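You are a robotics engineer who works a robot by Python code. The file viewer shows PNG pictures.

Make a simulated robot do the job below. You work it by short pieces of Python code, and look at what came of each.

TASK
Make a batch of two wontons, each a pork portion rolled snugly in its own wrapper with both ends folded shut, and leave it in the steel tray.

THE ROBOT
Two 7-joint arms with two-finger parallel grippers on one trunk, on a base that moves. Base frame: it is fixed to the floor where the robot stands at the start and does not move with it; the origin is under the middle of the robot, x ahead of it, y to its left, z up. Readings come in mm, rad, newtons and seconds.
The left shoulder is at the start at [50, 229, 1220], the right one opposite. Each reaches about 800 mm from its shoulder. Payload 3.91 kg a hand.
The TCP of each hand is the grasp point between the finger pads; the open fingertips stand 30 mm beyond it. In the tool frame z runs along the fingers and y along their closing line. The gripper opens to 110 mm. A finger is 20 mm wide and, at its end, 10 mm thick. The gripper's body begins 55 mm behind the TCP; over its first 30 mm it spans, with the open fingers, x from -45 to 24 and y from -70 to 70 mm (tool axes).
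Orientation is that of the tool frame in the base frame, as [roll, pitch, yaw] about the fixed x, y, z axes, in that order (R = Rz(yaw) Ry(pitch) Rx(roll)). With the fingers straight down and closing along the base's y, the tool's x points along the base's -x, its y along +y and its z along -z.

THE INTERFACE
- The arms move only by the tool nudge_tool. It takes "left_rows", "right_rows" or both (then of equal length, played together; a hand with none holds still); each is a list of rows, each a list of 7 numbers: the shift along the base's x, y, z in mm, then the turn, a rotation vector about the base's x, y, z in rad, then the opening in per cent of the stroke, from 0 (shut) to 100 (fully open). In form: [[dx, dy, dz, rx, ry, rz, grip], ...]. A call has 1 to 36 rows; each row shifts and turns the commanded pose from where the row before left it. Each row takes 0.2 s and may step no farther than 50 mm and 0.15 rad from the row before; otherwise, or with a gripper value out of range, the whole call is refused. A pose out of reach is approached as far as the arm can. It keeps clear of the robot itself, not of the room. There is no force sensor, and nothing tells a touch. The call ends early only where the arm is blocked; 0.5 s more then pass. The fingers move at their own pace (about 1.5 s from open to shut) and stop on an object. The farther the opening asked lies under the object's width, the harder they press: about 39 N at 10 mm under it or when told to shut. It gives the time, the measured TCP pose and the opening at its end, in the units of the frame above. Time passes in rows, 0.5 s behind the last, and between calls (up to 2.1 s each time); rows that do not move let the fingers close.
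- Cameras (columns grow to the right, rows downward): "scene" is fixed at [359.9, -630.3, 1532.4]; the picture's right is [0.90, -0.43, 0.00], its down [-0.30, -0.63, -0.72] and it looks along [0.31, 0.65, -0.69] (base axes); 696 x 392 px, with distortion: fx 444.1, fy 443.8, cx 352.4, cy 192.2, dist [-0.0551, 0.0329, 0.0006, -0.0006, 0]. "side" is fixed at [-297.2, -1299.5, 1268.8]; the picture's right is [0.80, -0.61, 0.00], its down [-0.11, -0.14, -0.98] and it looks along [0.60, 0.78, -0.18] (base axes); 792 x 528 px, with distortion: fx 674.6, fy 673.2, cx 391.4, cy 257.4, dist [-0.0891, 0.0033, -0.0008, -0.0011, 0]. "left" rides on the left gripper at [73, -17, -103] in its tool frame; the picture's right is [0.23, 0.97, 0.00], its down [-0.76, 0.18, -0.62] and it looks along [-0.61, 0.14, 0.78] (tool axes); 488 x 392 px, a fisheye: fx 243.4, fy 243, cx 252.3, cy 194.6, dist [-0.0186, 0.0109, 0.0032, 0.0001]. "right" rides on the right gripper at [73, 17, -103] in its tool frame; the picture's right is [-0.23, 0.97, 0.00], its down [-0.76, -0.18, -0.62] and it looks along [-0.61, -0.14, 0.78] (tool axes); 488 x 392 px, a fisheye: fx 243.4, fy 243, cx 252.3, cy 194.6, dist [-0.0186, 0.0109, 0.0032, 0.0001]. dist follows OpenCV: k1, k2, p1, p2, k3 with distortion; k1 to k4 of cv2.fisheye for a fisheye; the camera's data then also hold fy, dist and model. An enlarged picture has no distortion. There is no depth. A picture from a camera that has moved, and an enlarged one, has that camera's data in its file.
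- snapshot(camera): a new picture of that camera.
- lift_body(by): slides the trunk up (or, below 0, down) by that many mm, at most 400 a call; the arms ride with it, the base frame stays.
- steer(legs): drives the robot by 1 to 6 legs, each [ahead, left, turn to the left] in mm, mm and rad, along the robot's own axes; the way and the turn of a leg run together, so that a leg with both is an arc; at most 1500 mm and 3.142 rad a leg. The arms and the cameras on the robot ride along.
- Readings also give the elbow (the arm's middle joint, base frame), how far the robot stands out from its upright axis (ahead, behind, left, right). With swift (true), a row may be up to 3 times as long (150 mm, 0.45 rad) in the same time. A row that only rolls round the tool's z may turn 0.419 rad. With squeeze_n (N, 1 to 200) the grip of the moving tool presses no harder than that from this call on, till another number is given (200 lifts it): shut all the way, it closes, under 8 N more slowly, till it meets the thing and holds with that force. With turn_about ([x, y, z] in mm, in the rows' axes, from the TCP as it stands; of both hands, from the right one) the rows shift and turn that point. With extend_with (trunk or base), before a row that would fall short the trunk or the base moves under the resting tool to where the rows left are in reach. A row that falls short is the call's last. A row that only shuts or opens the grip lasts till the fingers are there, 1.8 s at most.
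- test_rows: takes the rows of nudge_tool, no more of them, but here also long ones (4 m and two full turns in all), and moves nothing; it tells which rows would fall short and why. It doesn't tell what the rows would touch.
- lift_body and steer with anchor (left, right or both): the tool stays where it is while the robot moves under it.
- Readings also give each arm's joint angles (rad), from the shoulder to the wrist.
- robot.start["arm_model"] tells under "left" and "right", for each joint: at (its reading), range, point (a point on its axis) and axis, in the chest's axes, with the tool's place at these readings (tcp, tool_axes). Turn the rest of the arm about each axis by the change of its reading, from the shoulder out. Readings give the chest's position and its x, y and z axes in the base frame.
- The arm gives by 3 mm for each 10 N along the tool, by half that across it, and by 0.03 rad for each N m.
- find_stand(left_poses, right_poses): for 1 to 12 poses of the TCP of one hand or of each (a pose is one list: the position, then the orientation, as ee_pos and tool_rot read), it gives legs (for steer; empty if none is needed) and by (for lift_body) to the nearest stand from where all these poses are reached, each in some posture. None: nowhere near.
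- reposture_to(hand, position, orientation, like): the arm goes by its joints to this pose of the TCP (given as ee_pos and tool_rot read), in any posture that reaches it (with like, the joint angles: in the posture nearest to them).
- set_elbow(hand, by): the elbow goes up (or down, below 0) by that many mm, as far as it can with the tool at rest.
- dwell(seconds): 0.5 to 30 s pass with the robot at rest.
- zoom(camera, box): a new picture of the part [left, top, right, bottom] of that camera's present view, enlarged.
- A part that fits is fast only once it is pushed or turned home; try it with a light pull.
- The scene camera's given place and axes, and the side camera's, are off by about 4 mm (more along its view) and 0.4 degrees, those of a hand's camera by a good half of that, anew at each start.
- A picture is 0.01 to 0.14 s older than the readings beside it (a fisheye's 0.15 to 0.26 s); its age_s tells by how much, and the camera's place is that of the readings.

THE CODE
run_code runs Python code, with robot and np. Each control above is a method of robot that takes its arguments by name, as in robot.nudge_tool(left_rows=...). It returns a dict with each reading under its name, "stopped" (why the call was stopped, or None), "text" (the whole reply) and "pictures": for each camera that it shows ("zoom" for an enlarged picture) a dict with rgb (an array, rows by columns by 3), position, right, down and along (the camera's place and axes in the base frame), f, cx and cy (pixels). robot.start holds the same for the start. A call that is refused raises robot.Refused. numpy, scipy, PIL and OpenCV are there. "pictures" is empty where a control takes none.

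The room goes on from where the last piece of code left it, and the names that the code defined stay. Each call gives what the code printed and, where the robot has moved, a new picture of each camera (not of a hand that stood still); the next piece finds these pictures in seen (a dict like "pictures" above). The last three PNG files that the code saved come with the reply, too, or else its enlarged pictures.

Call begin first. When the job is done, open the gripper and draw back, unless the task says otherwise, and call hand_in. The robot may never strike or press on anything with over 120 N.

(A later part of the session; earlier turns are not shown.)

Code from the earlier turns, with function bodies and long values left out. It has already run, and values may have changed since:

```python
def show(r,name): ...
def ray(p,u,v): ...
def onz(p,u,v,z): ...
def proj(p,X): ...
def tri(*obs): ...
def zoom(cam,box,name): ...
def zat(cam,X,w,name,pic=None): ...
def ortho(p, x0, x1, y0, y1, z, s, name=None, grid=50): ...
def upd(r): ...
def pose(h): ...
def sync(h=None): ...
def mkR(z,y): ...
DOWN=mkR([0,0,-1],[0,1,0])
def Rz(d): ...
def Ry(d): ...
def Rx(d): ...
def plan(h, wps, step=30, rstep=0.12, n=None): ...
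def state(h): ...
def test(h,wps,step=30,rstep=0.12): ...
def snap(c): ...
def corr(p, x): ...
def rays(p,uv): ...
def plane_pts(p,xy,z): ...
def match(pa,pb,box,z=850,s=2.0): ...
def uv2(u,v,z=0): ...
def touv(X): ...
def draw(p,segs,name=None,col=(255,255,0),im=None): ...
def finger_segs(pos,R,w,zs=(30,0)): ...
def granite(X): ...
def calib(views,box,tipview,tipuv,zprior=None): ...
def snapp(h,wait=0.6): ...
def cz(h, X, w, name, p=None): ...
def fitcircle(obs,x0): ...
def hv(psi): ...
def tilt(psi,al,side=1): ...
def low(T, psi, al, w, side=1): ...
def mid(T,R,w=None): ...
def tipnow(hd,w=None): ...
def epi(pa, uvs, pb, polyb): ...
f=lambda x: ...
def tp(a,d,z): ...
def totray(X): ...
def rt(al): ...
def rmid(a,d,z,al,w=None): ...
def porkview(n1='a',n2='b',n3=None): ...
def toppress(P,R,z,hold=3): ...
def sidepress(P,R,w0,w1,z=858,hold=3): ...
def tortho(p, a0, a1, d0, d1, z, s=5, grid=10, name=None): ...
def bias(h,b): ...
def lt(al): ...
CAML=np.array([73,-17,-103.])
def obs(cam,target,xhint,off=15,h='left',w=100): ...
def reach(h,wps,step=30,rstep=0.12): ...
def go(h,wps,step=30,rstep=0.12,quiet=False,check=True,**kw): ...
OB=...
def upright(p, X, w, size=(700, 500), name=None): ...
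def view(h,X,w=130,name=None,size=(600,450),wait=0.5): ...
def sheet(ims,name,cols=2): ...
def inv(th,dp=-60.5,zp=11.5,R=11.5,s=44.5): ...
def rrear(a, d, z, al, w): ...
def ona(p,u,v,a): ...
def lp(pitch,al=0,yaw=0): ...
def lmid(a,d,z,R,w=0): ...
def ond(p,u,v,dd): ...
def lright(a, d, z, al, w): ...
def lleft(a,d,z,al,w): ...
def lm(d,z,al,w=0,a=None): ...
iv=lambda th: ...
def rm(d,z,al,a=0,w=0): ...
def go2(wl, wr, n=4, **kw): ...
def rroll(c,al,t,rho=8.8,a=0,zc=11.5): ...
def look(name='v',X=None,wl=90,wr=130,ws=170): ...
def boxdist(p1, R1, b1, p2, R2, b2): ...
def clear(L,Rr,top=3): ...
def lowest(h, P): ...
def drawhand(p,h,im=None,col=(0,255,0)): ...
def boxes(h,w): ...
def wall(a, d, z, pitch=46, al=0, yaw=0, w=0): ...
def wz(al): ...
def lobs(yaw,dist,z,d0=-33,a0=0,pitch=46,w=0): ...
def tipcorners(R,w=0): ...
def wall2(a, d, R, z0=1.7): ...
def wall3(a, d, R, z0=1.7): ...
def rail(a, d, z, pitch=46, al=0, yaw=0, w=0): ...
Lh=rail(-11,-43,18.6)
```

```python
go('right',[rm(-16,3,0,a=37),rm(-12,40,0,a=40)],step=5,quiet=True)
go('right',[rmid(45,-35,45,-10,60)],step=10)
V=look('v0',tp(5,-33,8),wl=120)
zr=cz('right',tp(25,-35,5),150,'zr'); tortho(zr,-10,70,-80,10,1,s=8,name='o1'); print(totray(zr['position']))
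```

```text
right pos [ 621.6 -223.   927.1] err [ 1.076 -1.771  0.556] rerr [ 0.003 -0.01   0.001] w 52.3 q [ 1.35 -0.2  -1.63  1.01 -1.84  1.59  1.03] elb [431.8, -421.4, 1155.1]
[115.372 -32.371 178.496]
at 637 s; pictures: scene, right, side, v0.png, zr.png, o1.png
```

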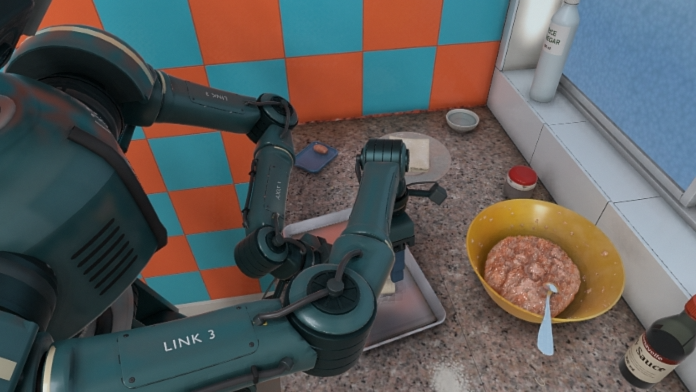

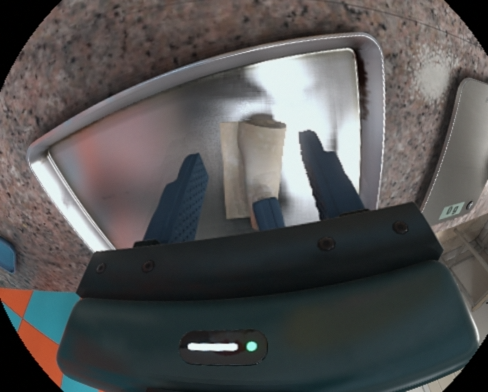

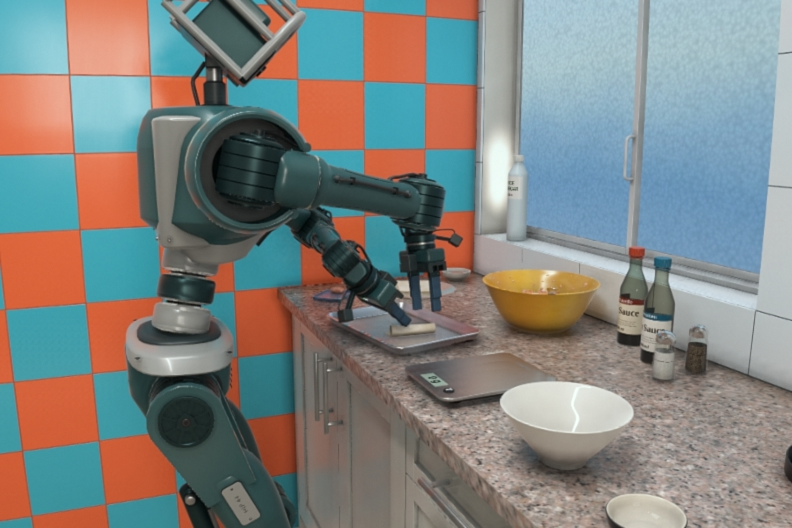

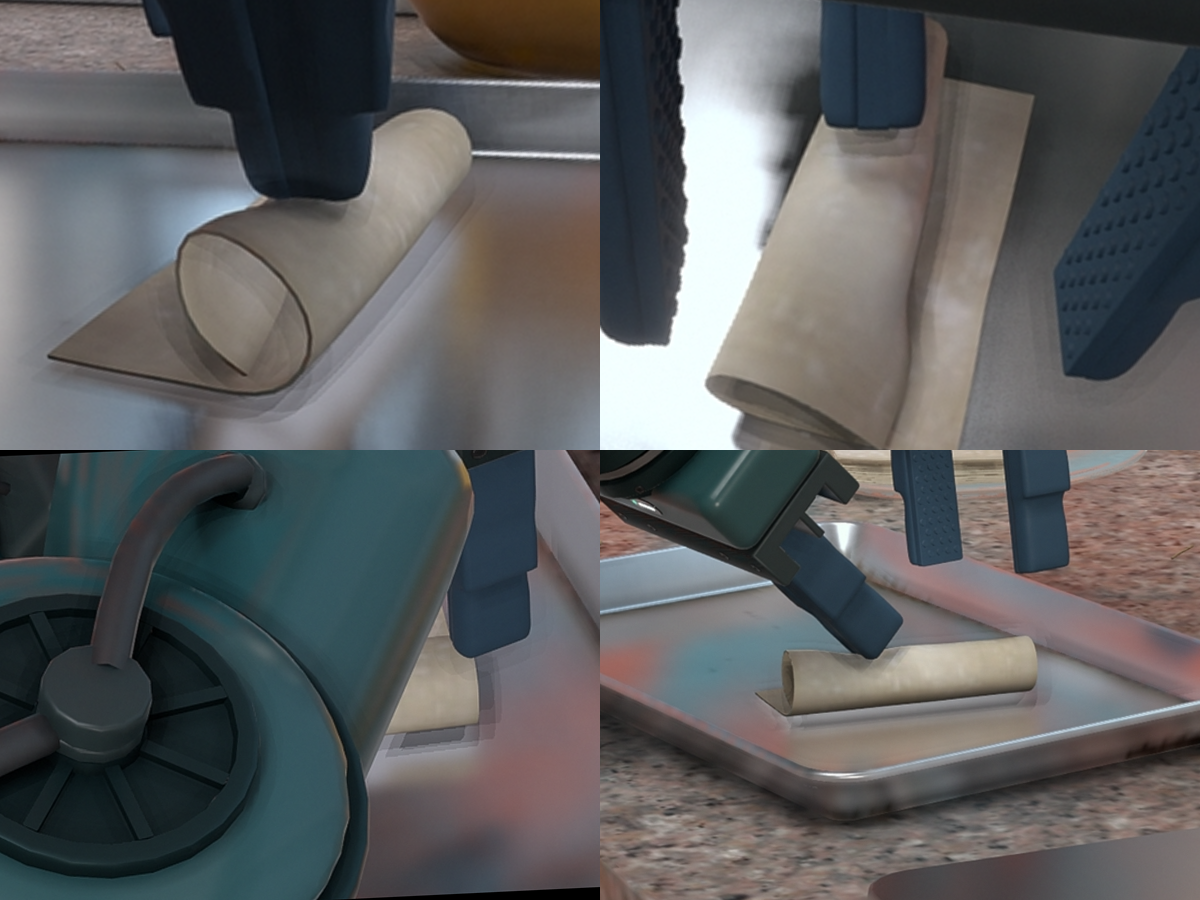

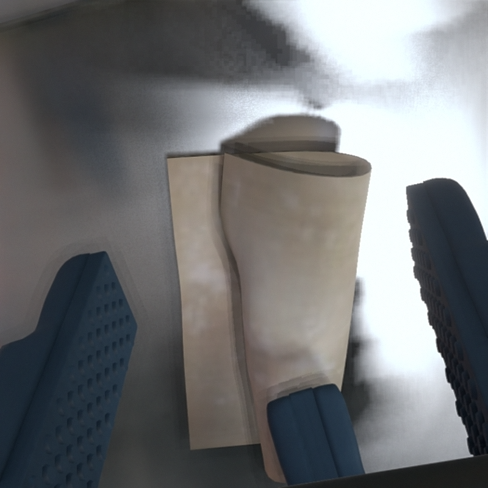

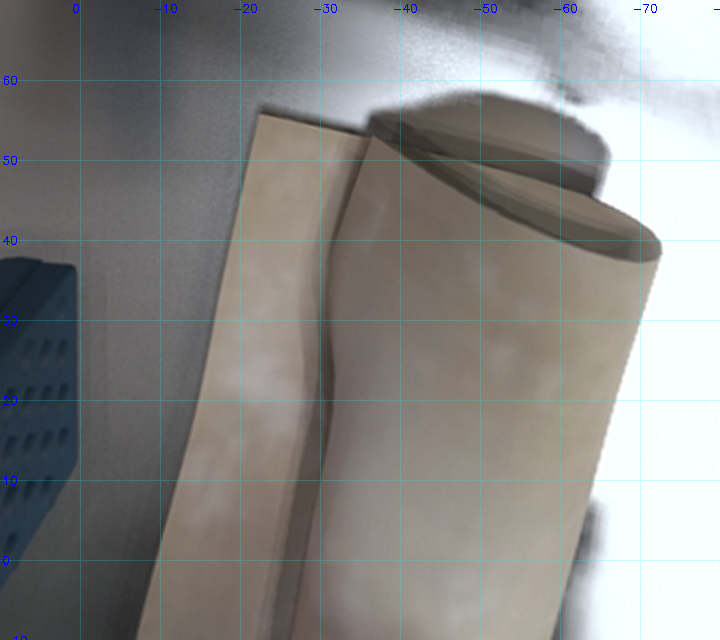

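```python
WF=dict(piv=np.array([-12.,-38.]),to=np.array([-12.,-38.]),psi=-13.)
def W(P):
    # nominal pose -> where the wonton lies now
    Q=Rz(WF['psi']); return (tp(*WF['to'],0)+Q.apply(P[0]-tp(*WF['piv'],0)),Q*P[1],P[2])
def wp(a,d,z): return W((tp(a,d,z),DOWN,0))[0]
def tow(X): return totray(tp(*WF['piv'],0)+Rz(-WF['psi']).apply(np.array(X)-tp(*WF['to'],0)))
def rfront(a,d,z,al,w):
    # right hand: front (left) finger's pad tip edge at (a,d,z)
    R=rt(al); return (tp(a,d,z)-R.apply([0,-w/2,30]),R,w)
print(totray(rfront(0,0,0,0,40)[0]), totray(rrear(0,0,0,0,40)[0]))
def fz(al,z0=2.2): return z0+10*np.sin(np.radians(max(-al,0)))
Lh=rail(-11,-35,18.6)
seq=[W(rfront(37,-15,30,-4,50)),W(rfront(37,-15,fz(-4),-4,50)),W(rfront(37,-24,fz(-5),-5,34))]
for P in seq+[W(rfront(37,-33,fz(-20),-20,20))]: print(clear(Lh,P,2))
go('right',seq[:2],step=6,quiet=True)
go('right',[W(rfront(37,-19,fz(-4),-4,42)),seq[2]],step=1.5)
V=look('v0',tp(15,-40,8),wl=120)
```

```text
[ -0. -20.  30.] [ 0. 20. 30.]
[(22.1, 'box', 'box'), (29.2, 'tipB', 'tipA')]
[(22.5, 'box', 'box'), (27.0, 'tipB', 'fA')]
[(22.6, 'tipB', 'fA'), (22.7, 'box', 'box')]
[(22.6, 'tipB', 'fA'), (24.1, 'tipB', 'tipA')]
right pos [ 610.1 -240.8  885.6] err [ 0.409 -0.818 -0.839] rerr [ 0.003 -0.002  0.001] w 34.0 q [ 1.26 -0.1  -1.62  1.09 -1.86  1.5   1.24] elb [422.8, -453.0, 1123.5]
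at 641 s; pictures: scene, right, side, v0.png
```

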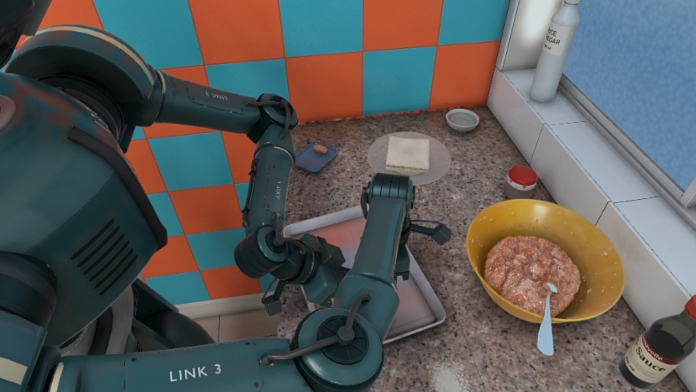

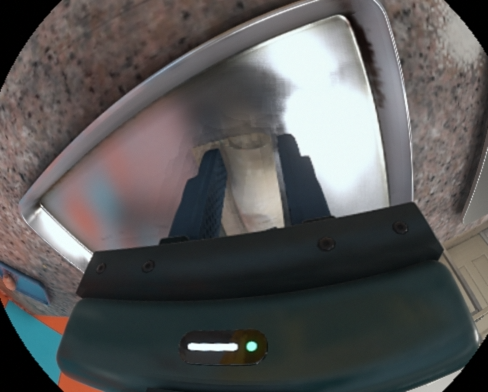

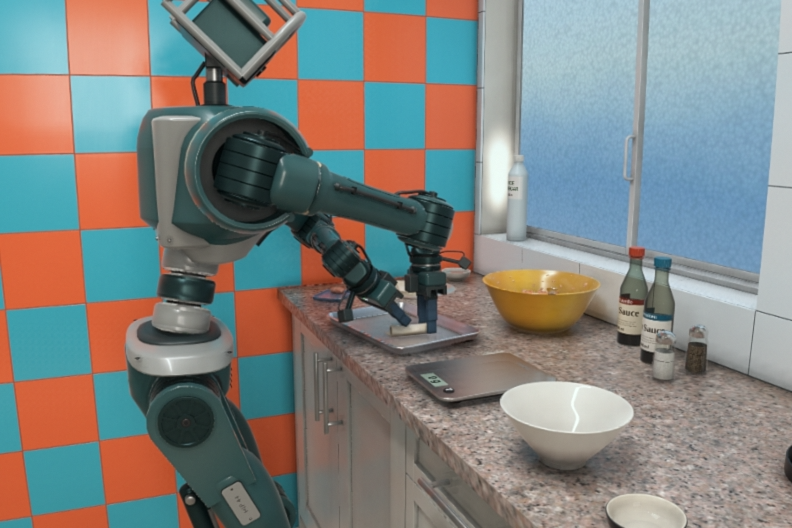

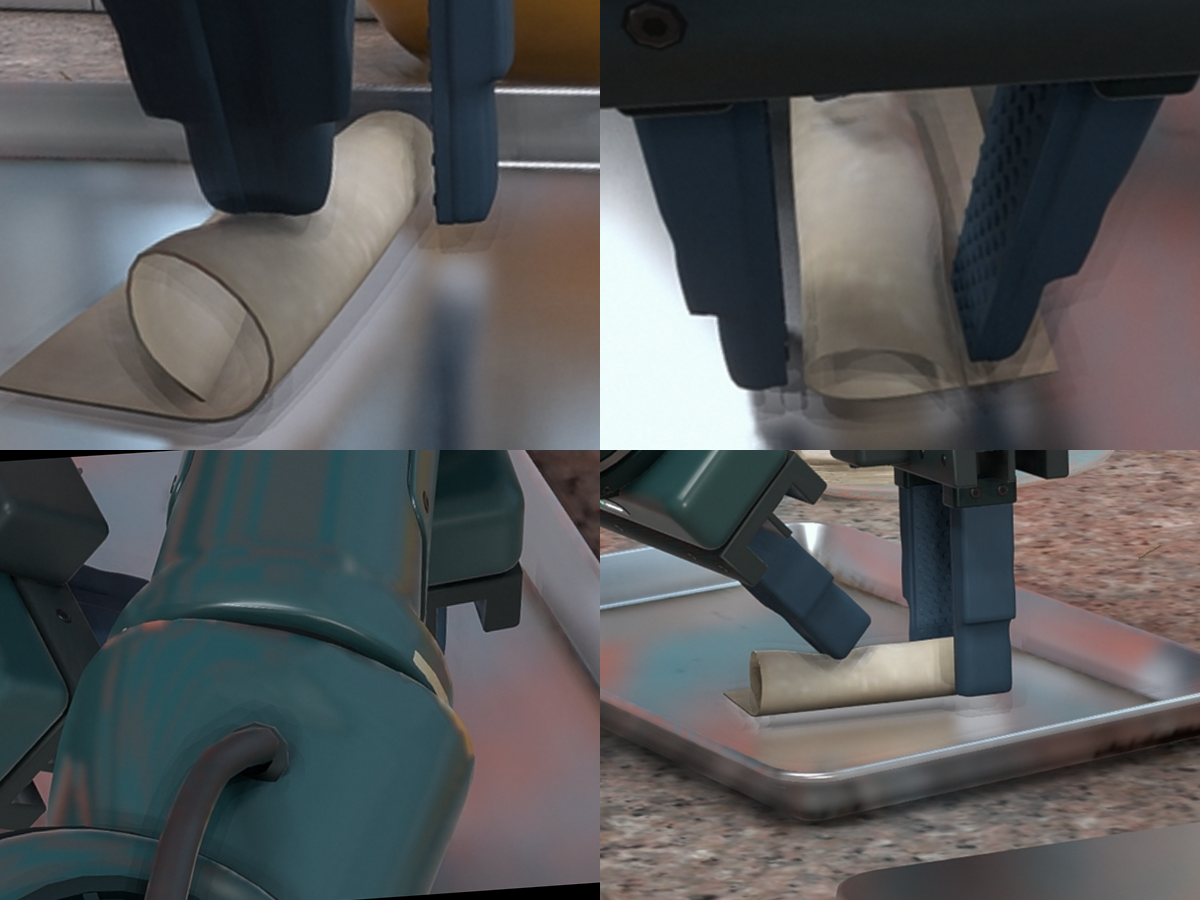

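```python
go('right',[W(rfront(37,-28,fz(-7),-7,26))],step=0.7,rstep=0.02,quiet=True)
V0=[view('right',wp(40,-38,10),90),view('left',wp(10,-38,10),120,wait=0)]
go('right',[W(rfront(37,-31,fz(-14),-14,21)),W(rfront(37,-33.5,fz(-22),-22,17.5))],step=0.7,rstep=0.025)
V1=[view('right',wp(40,-38,10),90),view('left',wp(10,-38,10),120,wait=0)]
sheet(V0+V1,'v1')
```

```text
right pos [ 613.  -231.8  888.5] err [ 0.919  0.604 -0.539] rerr [ 0.007 -0.004  0.   ] w 17.0 q [ 1.28 -0.36 -1.72  0.73 -1.87  1.68  1.16] elb [424.7, -369.7, 1137.4]
at 646 s; pictures: scene, right, side, v1.png
```

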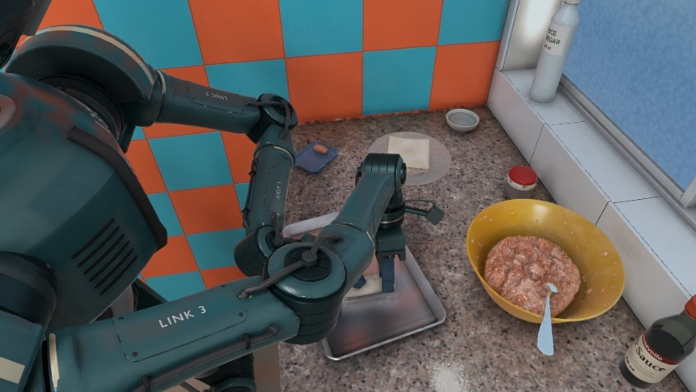

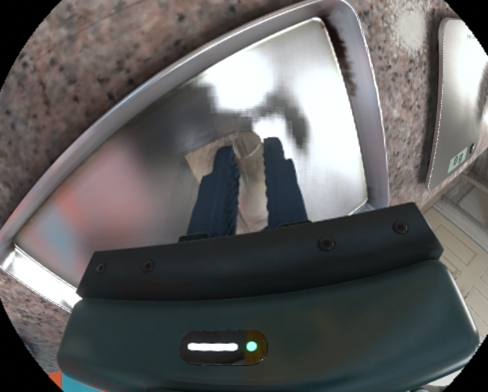

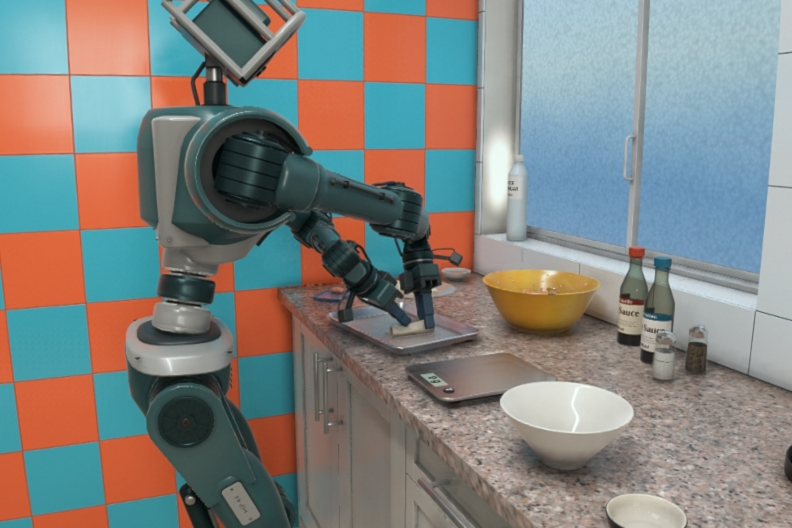

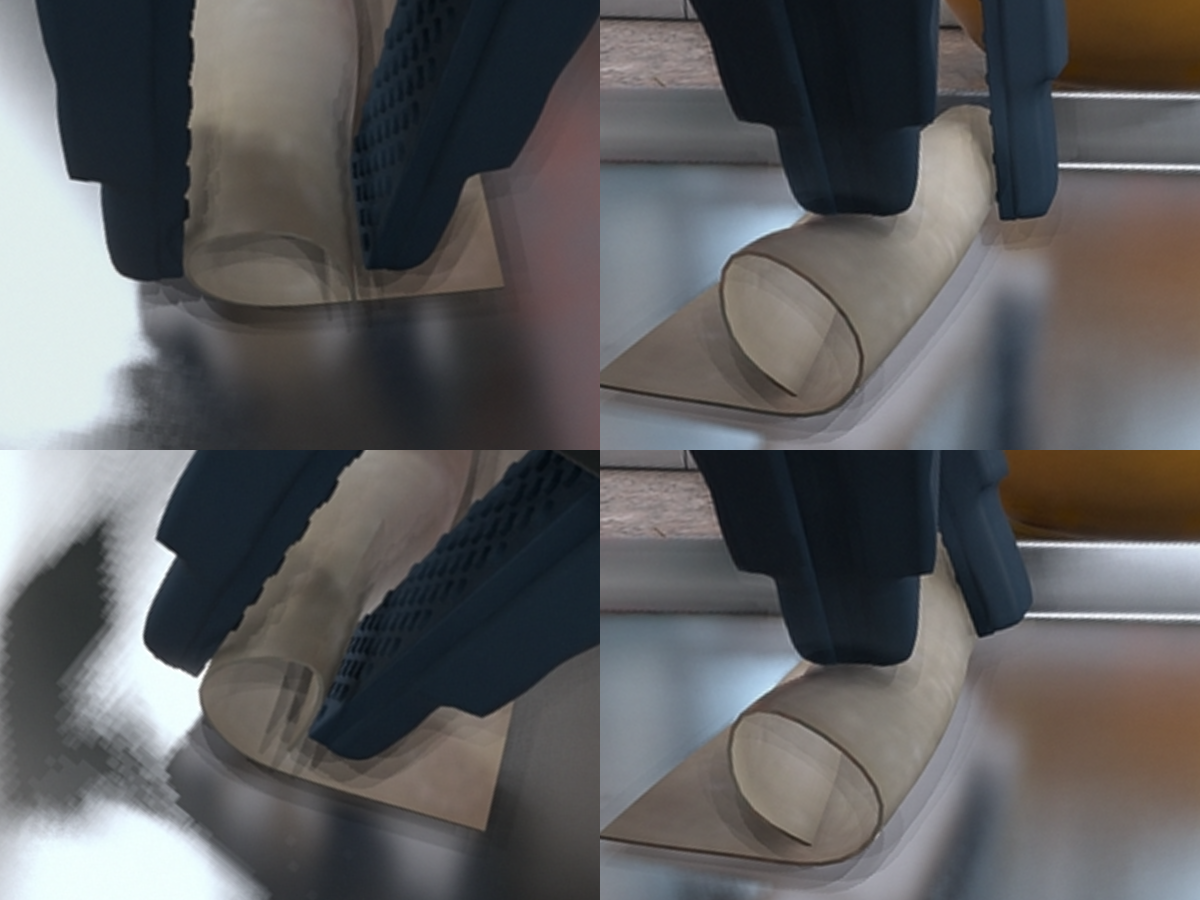

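```python
wps=[]
for psi in (-10,-7,-4,-1,1):
    WF['psi']=psi; wps.append(W(rfront(37,-33.5,fz(-22)+0.3,-22,17.5)))
go('right',wps,step=2,rstep=0.03,quiet=True)
WF['psi']=0
V0=[view('right',wp(35,-36,10),110),view('left',wp(0,-36,10),110,wait=0)]
go('right',[rfront(37,-32,fz(-22)+0.3,-22,30)],step=0.5,quiet=True)
print(clear(rail(-11,-22,18.6),rfront(37,-23,fz(-22)+0.3,-22,34)))
go2([rail(-11,-22,18.3)],[rfront(37,-24,fz(-22)+0.3,-22,34)],n=10)
V1=[view('right',wp(35,-32,10),110),view('left',wp(0,-32,10),110,wait=0)]
sheet(V0+V1,'v1')
```

```text
[(23.8, 'tipA', 'fB'), (23.8, 'tipB', 'fA'), (23.8, 'tipB', 'fB')]
L [ -6.726 -23.932  27.756] R [ 37.223 -40.     12.48 ]
at 654 s; pictures: scene, right, left, side, v1.png
```

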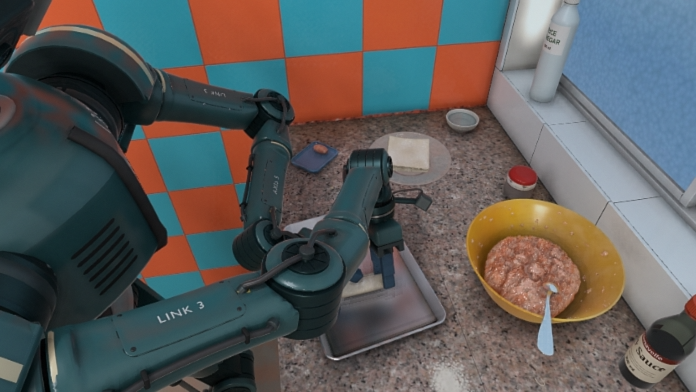

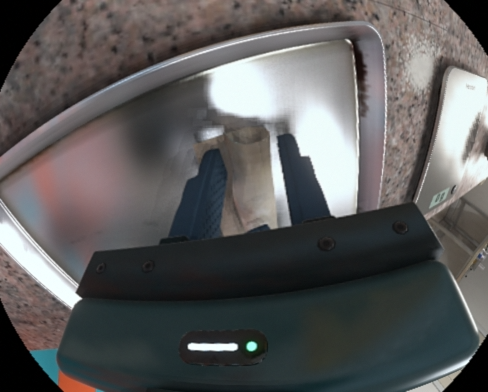

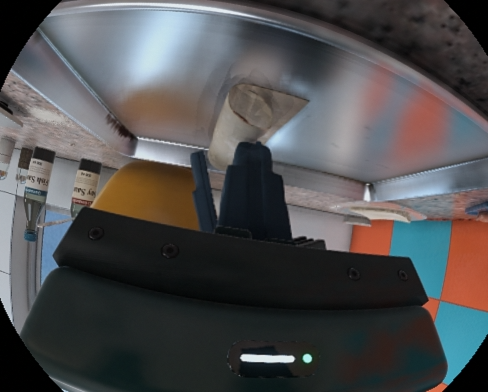

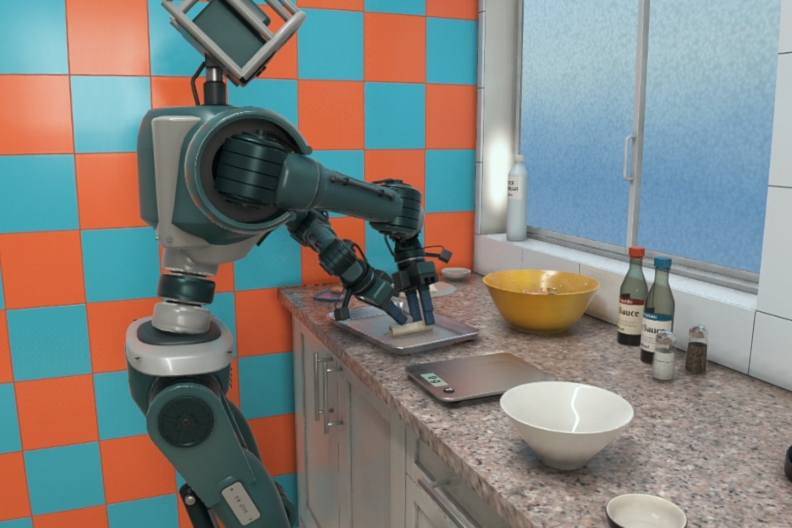

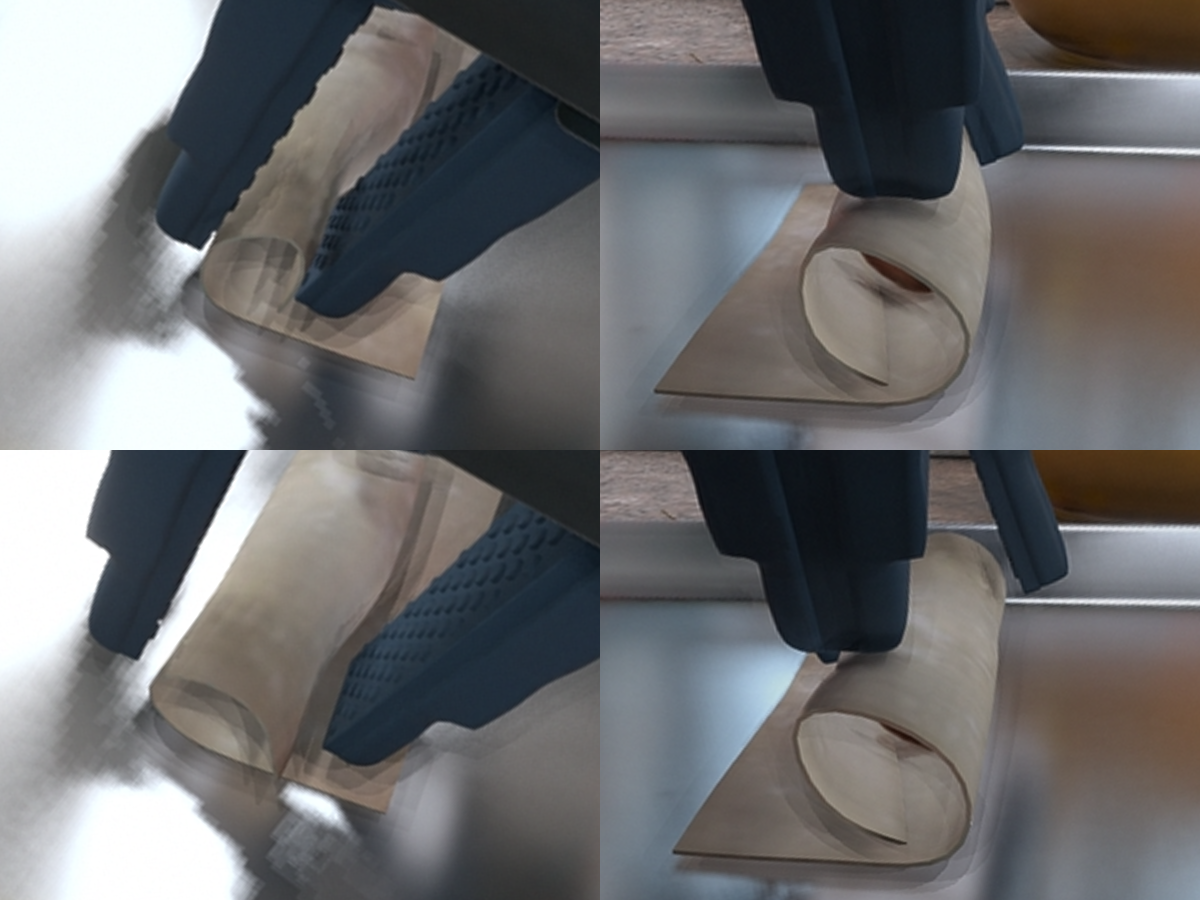

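```python
go('right',[rfront(37,-20,fz(-22)+1,-22,40),rfront(40,-10,32,-22,50)],step=5,quiet=True)
go('right',[rmid(50,-32,45,-5,70)],step=10,quiet=True)
zr=cz('right',tp(10,-32,10),170,'zr'); a=tortho(zr,-60,65,-70,10,1,s=7); b=tortho(zr,-60,65,-70,10,12,s=7); sheet([a,b],'o1'); print(totray(zr['position']))
V=look('v0',tp(5,-30,8),wl=110)
```

```text
[121.771 -39.733 178.202]
at 658 s; pictures: scene, right, side, zr.png, o1.png, v0.png
```

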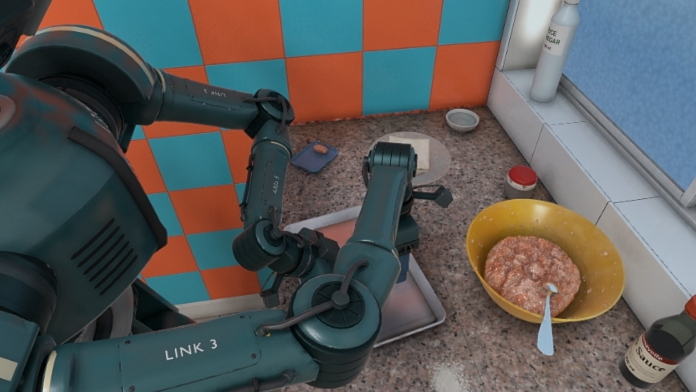

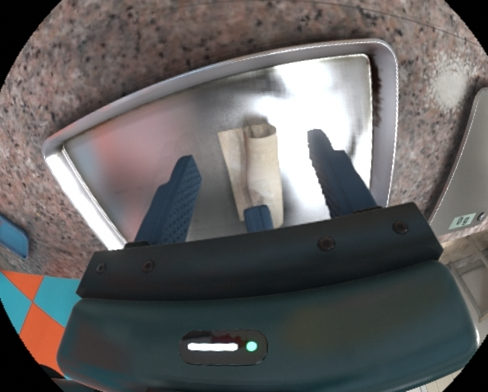

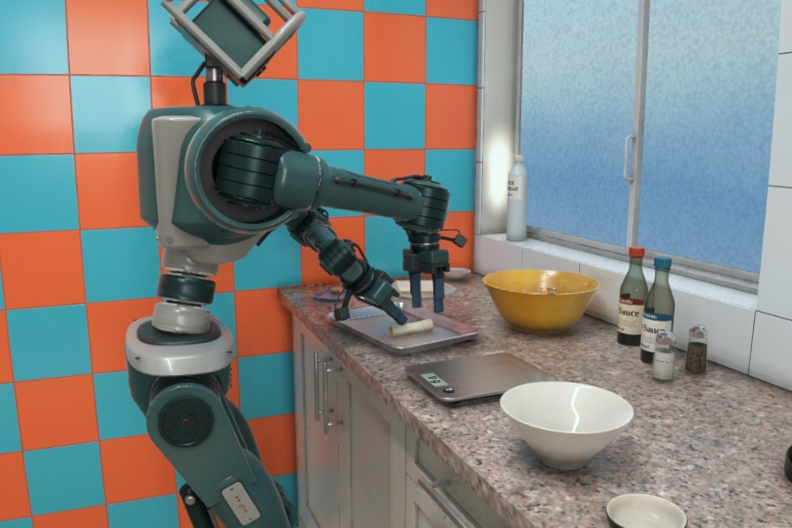

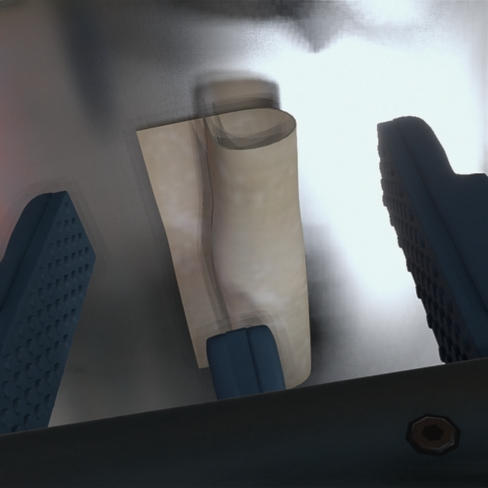

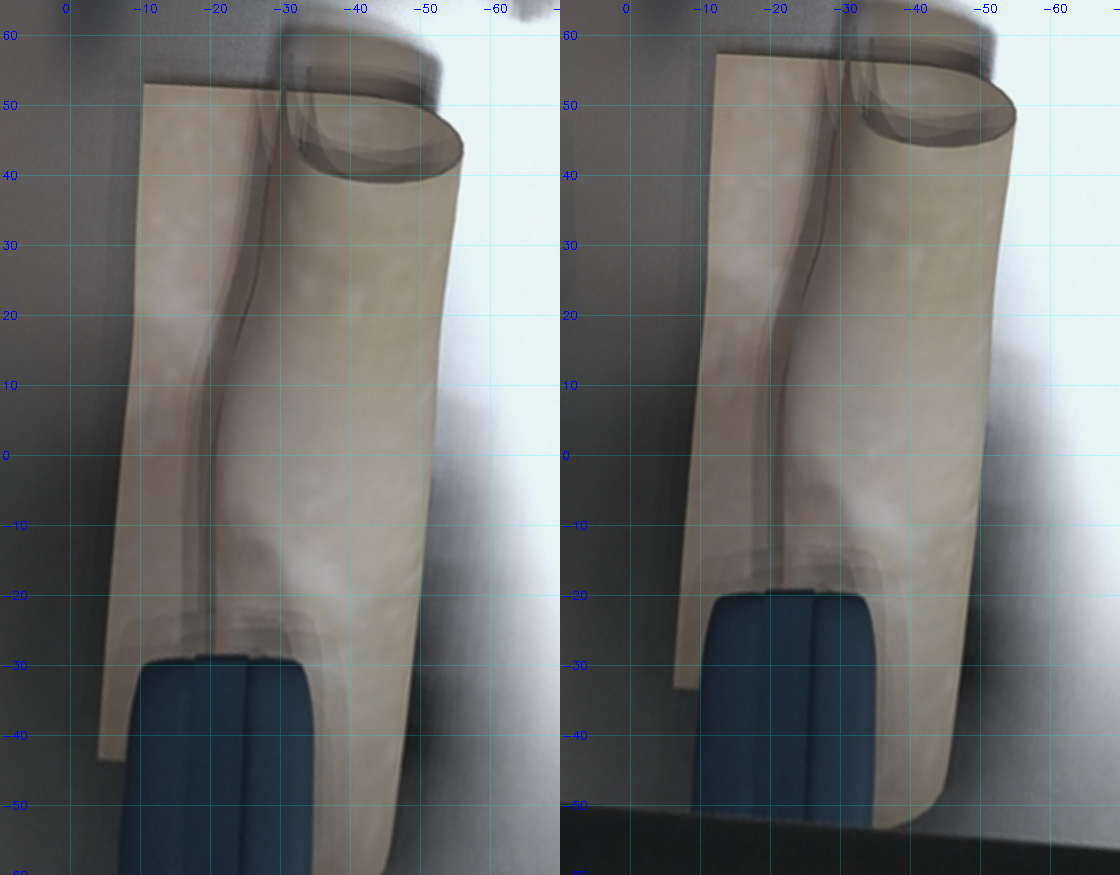

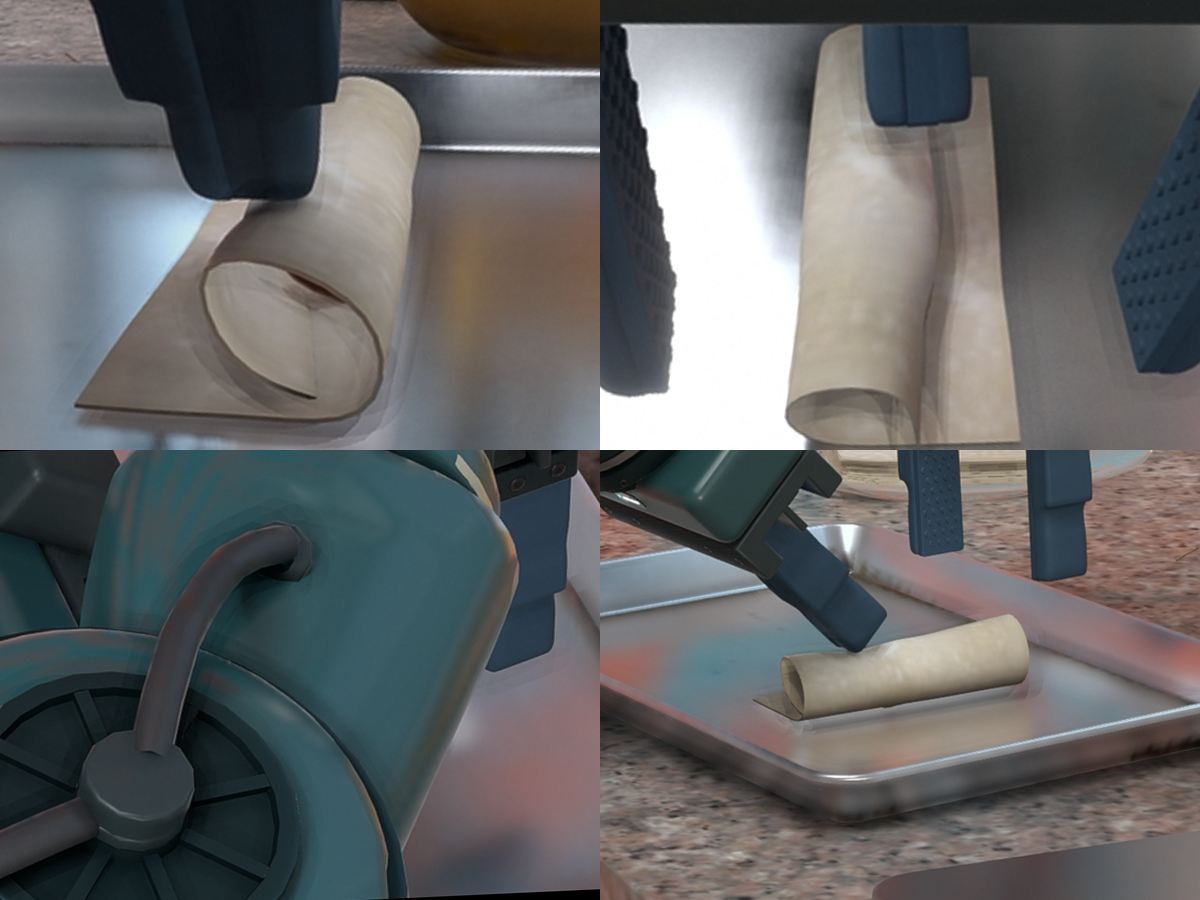

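```python
def across(a,c,zc,al,u,w,wg=None,keep=0):
    # right hand across the roll centred (c,zc); tips u past the centre; keep=+1: front pad stays where it is at width wg
    s,co=np.sin(np.radians(al)),np.cos(np.radians(al)); o=0 if wg is None else -keep*(w-wg)/2
    return rmid(a,c+u*s+o*co,zc-u*co+o*s,al,w)
Lh=rail(-11,-22,18.3)
for P in [across(17,-36,12.5,5,6,37),across(17,-35,12.5,5,6,23),across(17,-29,15.8,-22,6,23)]: print(clear(Lh,P,2),lowest('right',P)[:2])
go('right',[across(18,-36,40,5,6,38)],step=10,quiet=True)
go('right',[across(17,-36,12.5,5,6,38)],step=5,quiet=True)
go('right',[across(17,-35.5,12.5,5,6,30),across(17,-35,12.5,5,6,23)],step=0.15,quiet=True)
V0=[view('right',wp(35,-36,10),110),view('left',wp(0,-33,10),110,wait=0)]
go('left',[rail(-13,-24,28)],step=2,quiet=True)
V1=[view('right',wp(35,-36,10),110),view('left',wp(0,-33,10),110,wait=0)]
sheet(V0+V1,'v1')
```

```text
[(3.8, 'tipA', 'fB'), (3.8, 'tipB', 'fB')] [('tipA', [7.5, -63.9, 4.0]), ('tipB', [7.5, -17.0, 8.1])]
[(3.8, 'tipA', 'fB'), (3.8, 'tipB', 'fB')] [('tipA', [7.5, -55.9, 4.6]), ('tipB', [7.5, -23.0, 7.5])]
[(3.8, 'tipA', 'fB'), (3.8, 'tipB', 'fA')] [('tipA', [7.5, -41.9, 14.5]), ('tipB', [7.5, -11.3, 2.2])]
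at 665 s; pictures: scene, right, left, side, v1.png
```

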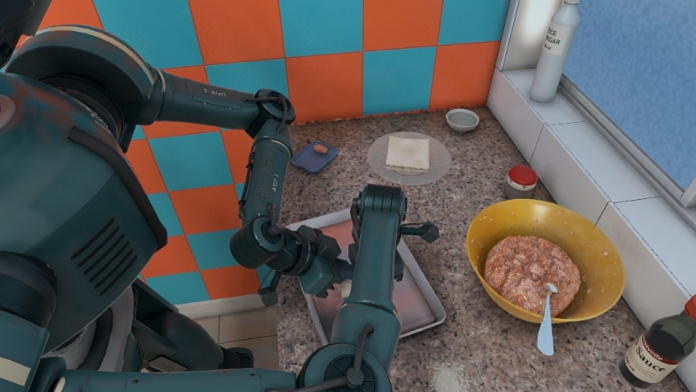

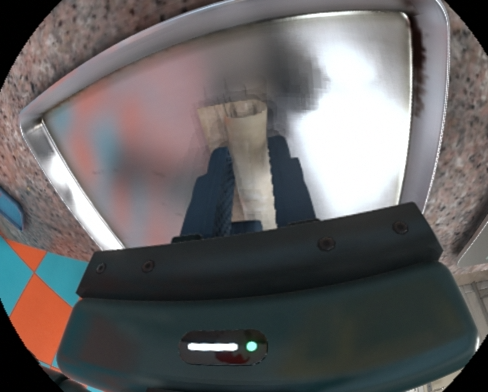

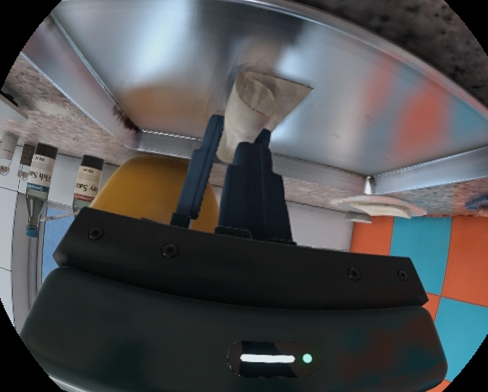

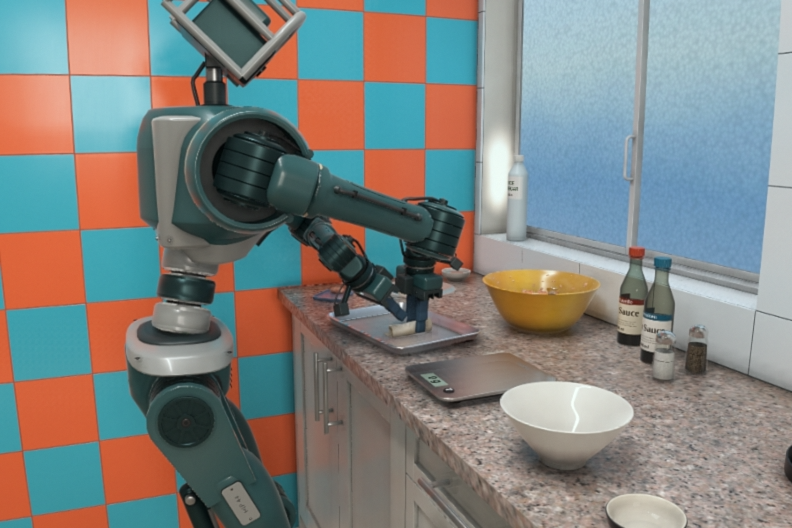

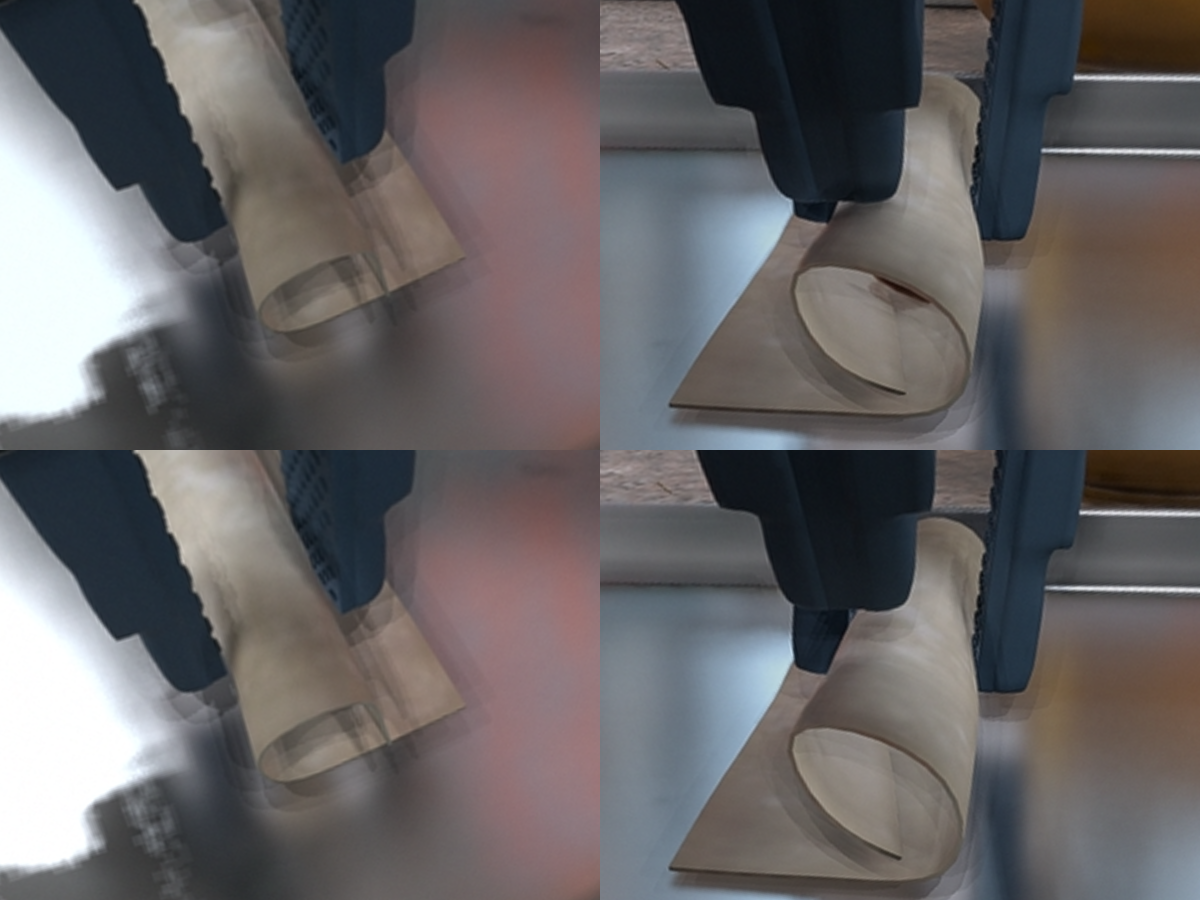

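```python
print(totray(OB[0]),OB[1].as_matrix().round(2),OB[2],totray(OB[0]+OB[1].apply(CAML)),lowest('left',OB))
def lend(d,a=-75,z=22,pitch=48,w=70,yaw=0): return lmid(a,d+17,z,lp(pitch,0,yaw),w)
print(lowest('left',lend(-33)),totray(lend(-33)[0]+lend(-33)[1].apply(CAML)))
```

```text
[-91.501  -8.144  58.868] [[-0.4  -0.4   0.83]
 [-0.89  0.37 -0.25]
 [-0.2  -0.84 -0.5 ]] 0 [-195.  -62.  110.] [('tipA', [-73.5, -19.2, 33.5]), ('tipB', [-69.3, -22.5, 41.9]), ('fA', [-93.0, -15.1, 39.0]), ('fB', [-86.6, -20.2, 51.6]), ('body', [-168.6, -3.1, 36.9]), ('box', [-138.6, 30.5, 76.8]), ('back', [-209.2, -13.7, 66.3]), ('cam', [-203.8, -75.1, 90.2])]
[('tipA', [-81.4, 19.0, 14.9]), ('tipB', [-81.4, -61.0, 14.9]), ('fA', [-97.2, 19.0, 27.2]), ('fB', [-97.2, -66.0, 27.2]), ('body', [-154.9, -69.0, 60.3]), ('box', [-122.9, -34.0, 97.4]), ('back', [-201.2, -58.0, 79.1]), ('cam', [-231.7, -49.0, 39.3])] [-222.685  -33.      56.745]
at 665 s; pictures: none, as the robot has not moved
```

```python
def lend(d,a=-48,z=20,pitch=46,w=95,yaw=0): return lmid(a,d+17,z,lp(pitch,0,yaw),w)
go('left',[rail(-35,-20,36),lend(-33,z=44)],step=8,quiet=True)
go('left',[lend(-33,z=44),lend(-33)],step=4,quiet=True)
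V0=[view('right',wp(35,-36,10),110),view('left',wp(-20,-33,10),80,wait=0)]
go('right',[across(17,-33,13,-4,6,23),across(17,-31,14.2,-13,6,23),across(17,-28.5,16,-23,6,23)],step=1,rstep=0.03)
V1=[view('right',wp(35,-30,10),110),view('left',wp(-20,-30,10),80,wait=0)]
sheet(V0+V1,'v1')
```

```text
right pos [ 592.9 -207.6  891.3] err [-0.547  0.797  1.208] rerr [ 0.005 -0.004  0.002] w 23.1 q [ 1.3  -0.37 -1.77  0.87 -1.89  1.68  1.09] elb [422.8, -370.0, 1141.8]
at 674 s; pictures: scene, right, left, side, v1.png
```

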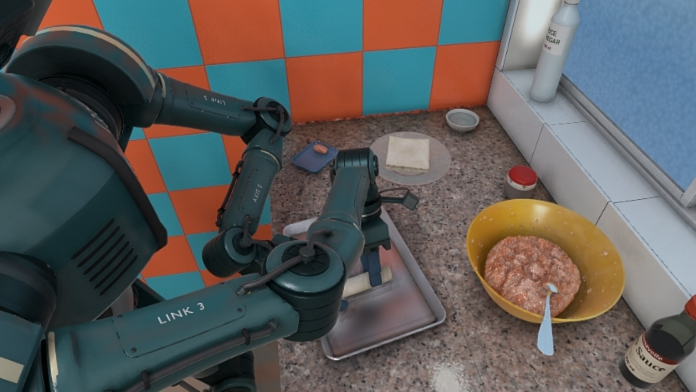

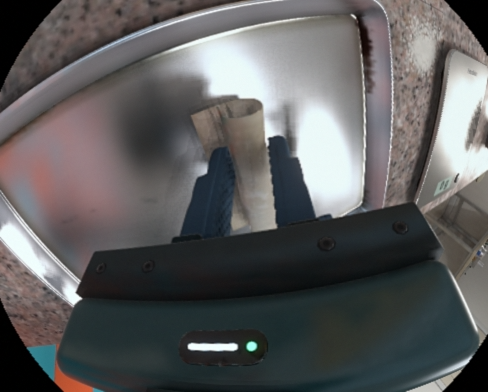

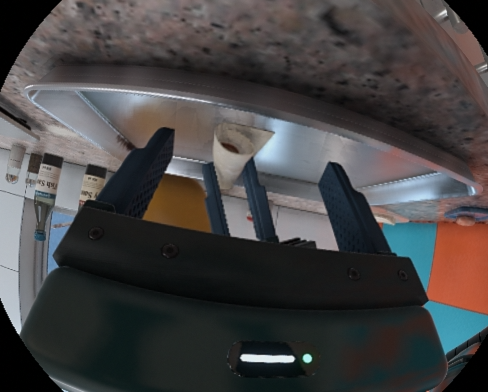

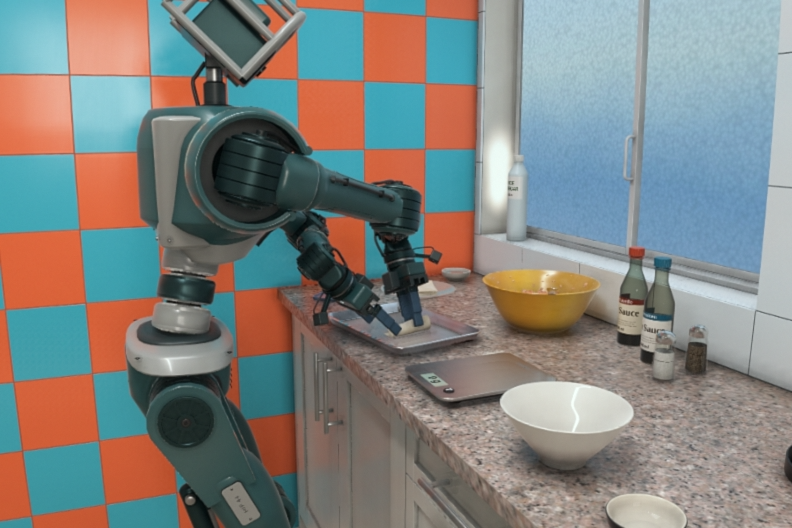

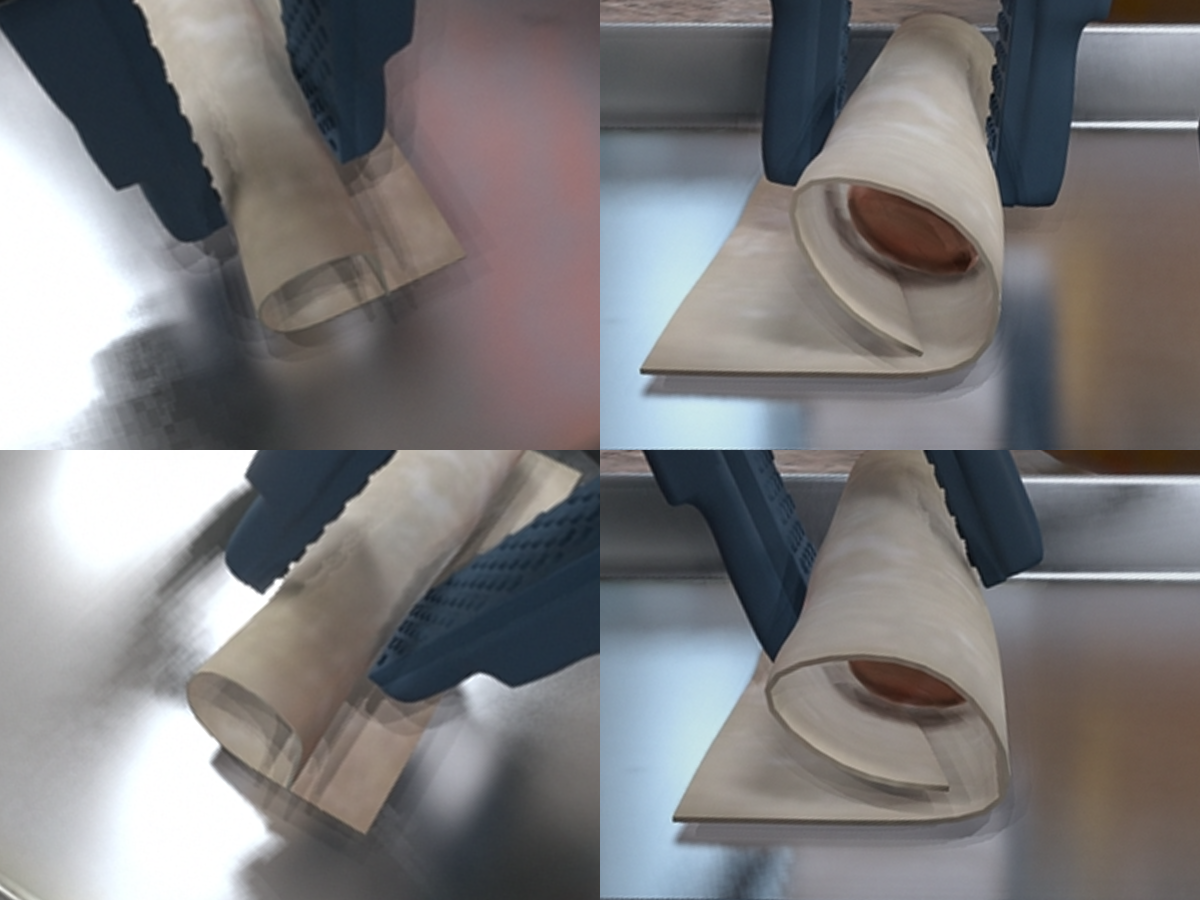

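```python
def lacross(a,c,zc,al,u,w,pitch=44):
    # left hand across the roll: lowest tip edge at a, u past the centre
    s,co=np.sin(np.radians(al)),np.cos(np.radians(al)); return rail(a,c-u*s,zc-u*co,pitch,al,0,w)
Rh=across(17,-28.5,16,-23,6,23)
print(clear(lacross(-9.5,-29.5,15,0,10,23),Rh),clear(lacross(-9.5,-29.5,15,0,10,45),Rh))
go('left',[lacross(-40,-29.5,22,0,10,60),lacross(-14,-29.5,18,0,10,48)],step=5,quiet=True)
go('left',[lacross(-10.5,-29.5,14.5,0,10,40),lacross(-10.5,-29.5,14.5,0,10,39)],step=2,quiet=True)
V0=[view('right',wp(25,-30,10),110),view('left',wp(-20,-30,10),80,wait=0)]
go('left',[lacross(-10.5,-29.5,14.5,0,10,31)],quiet=True); go('left',[lacross(-10.5,-29.5,14.5,0,10,27)],quiet=True); go('left',[lacross(-10.5,-29.5,14.5,0,10,23.5)],quiet=True)
V1=[view('right',wp(25,-30,10),110),view('left',wp(-20,-30,10),80,wait=0)]
sheet(V0+V1,'v1')
```

```text
[(1.3, 'box', 'box'), (3.3, 'tipA', 'tipB'), (3.3, 'tipB', 'tipA')] [(1.3, 'box', 'box'), (1.8, 'tipA', 'fB'), (3.3, 'tipA', 'tipB')]
at 681 s; pictures: scene, left, side, v1.png
```

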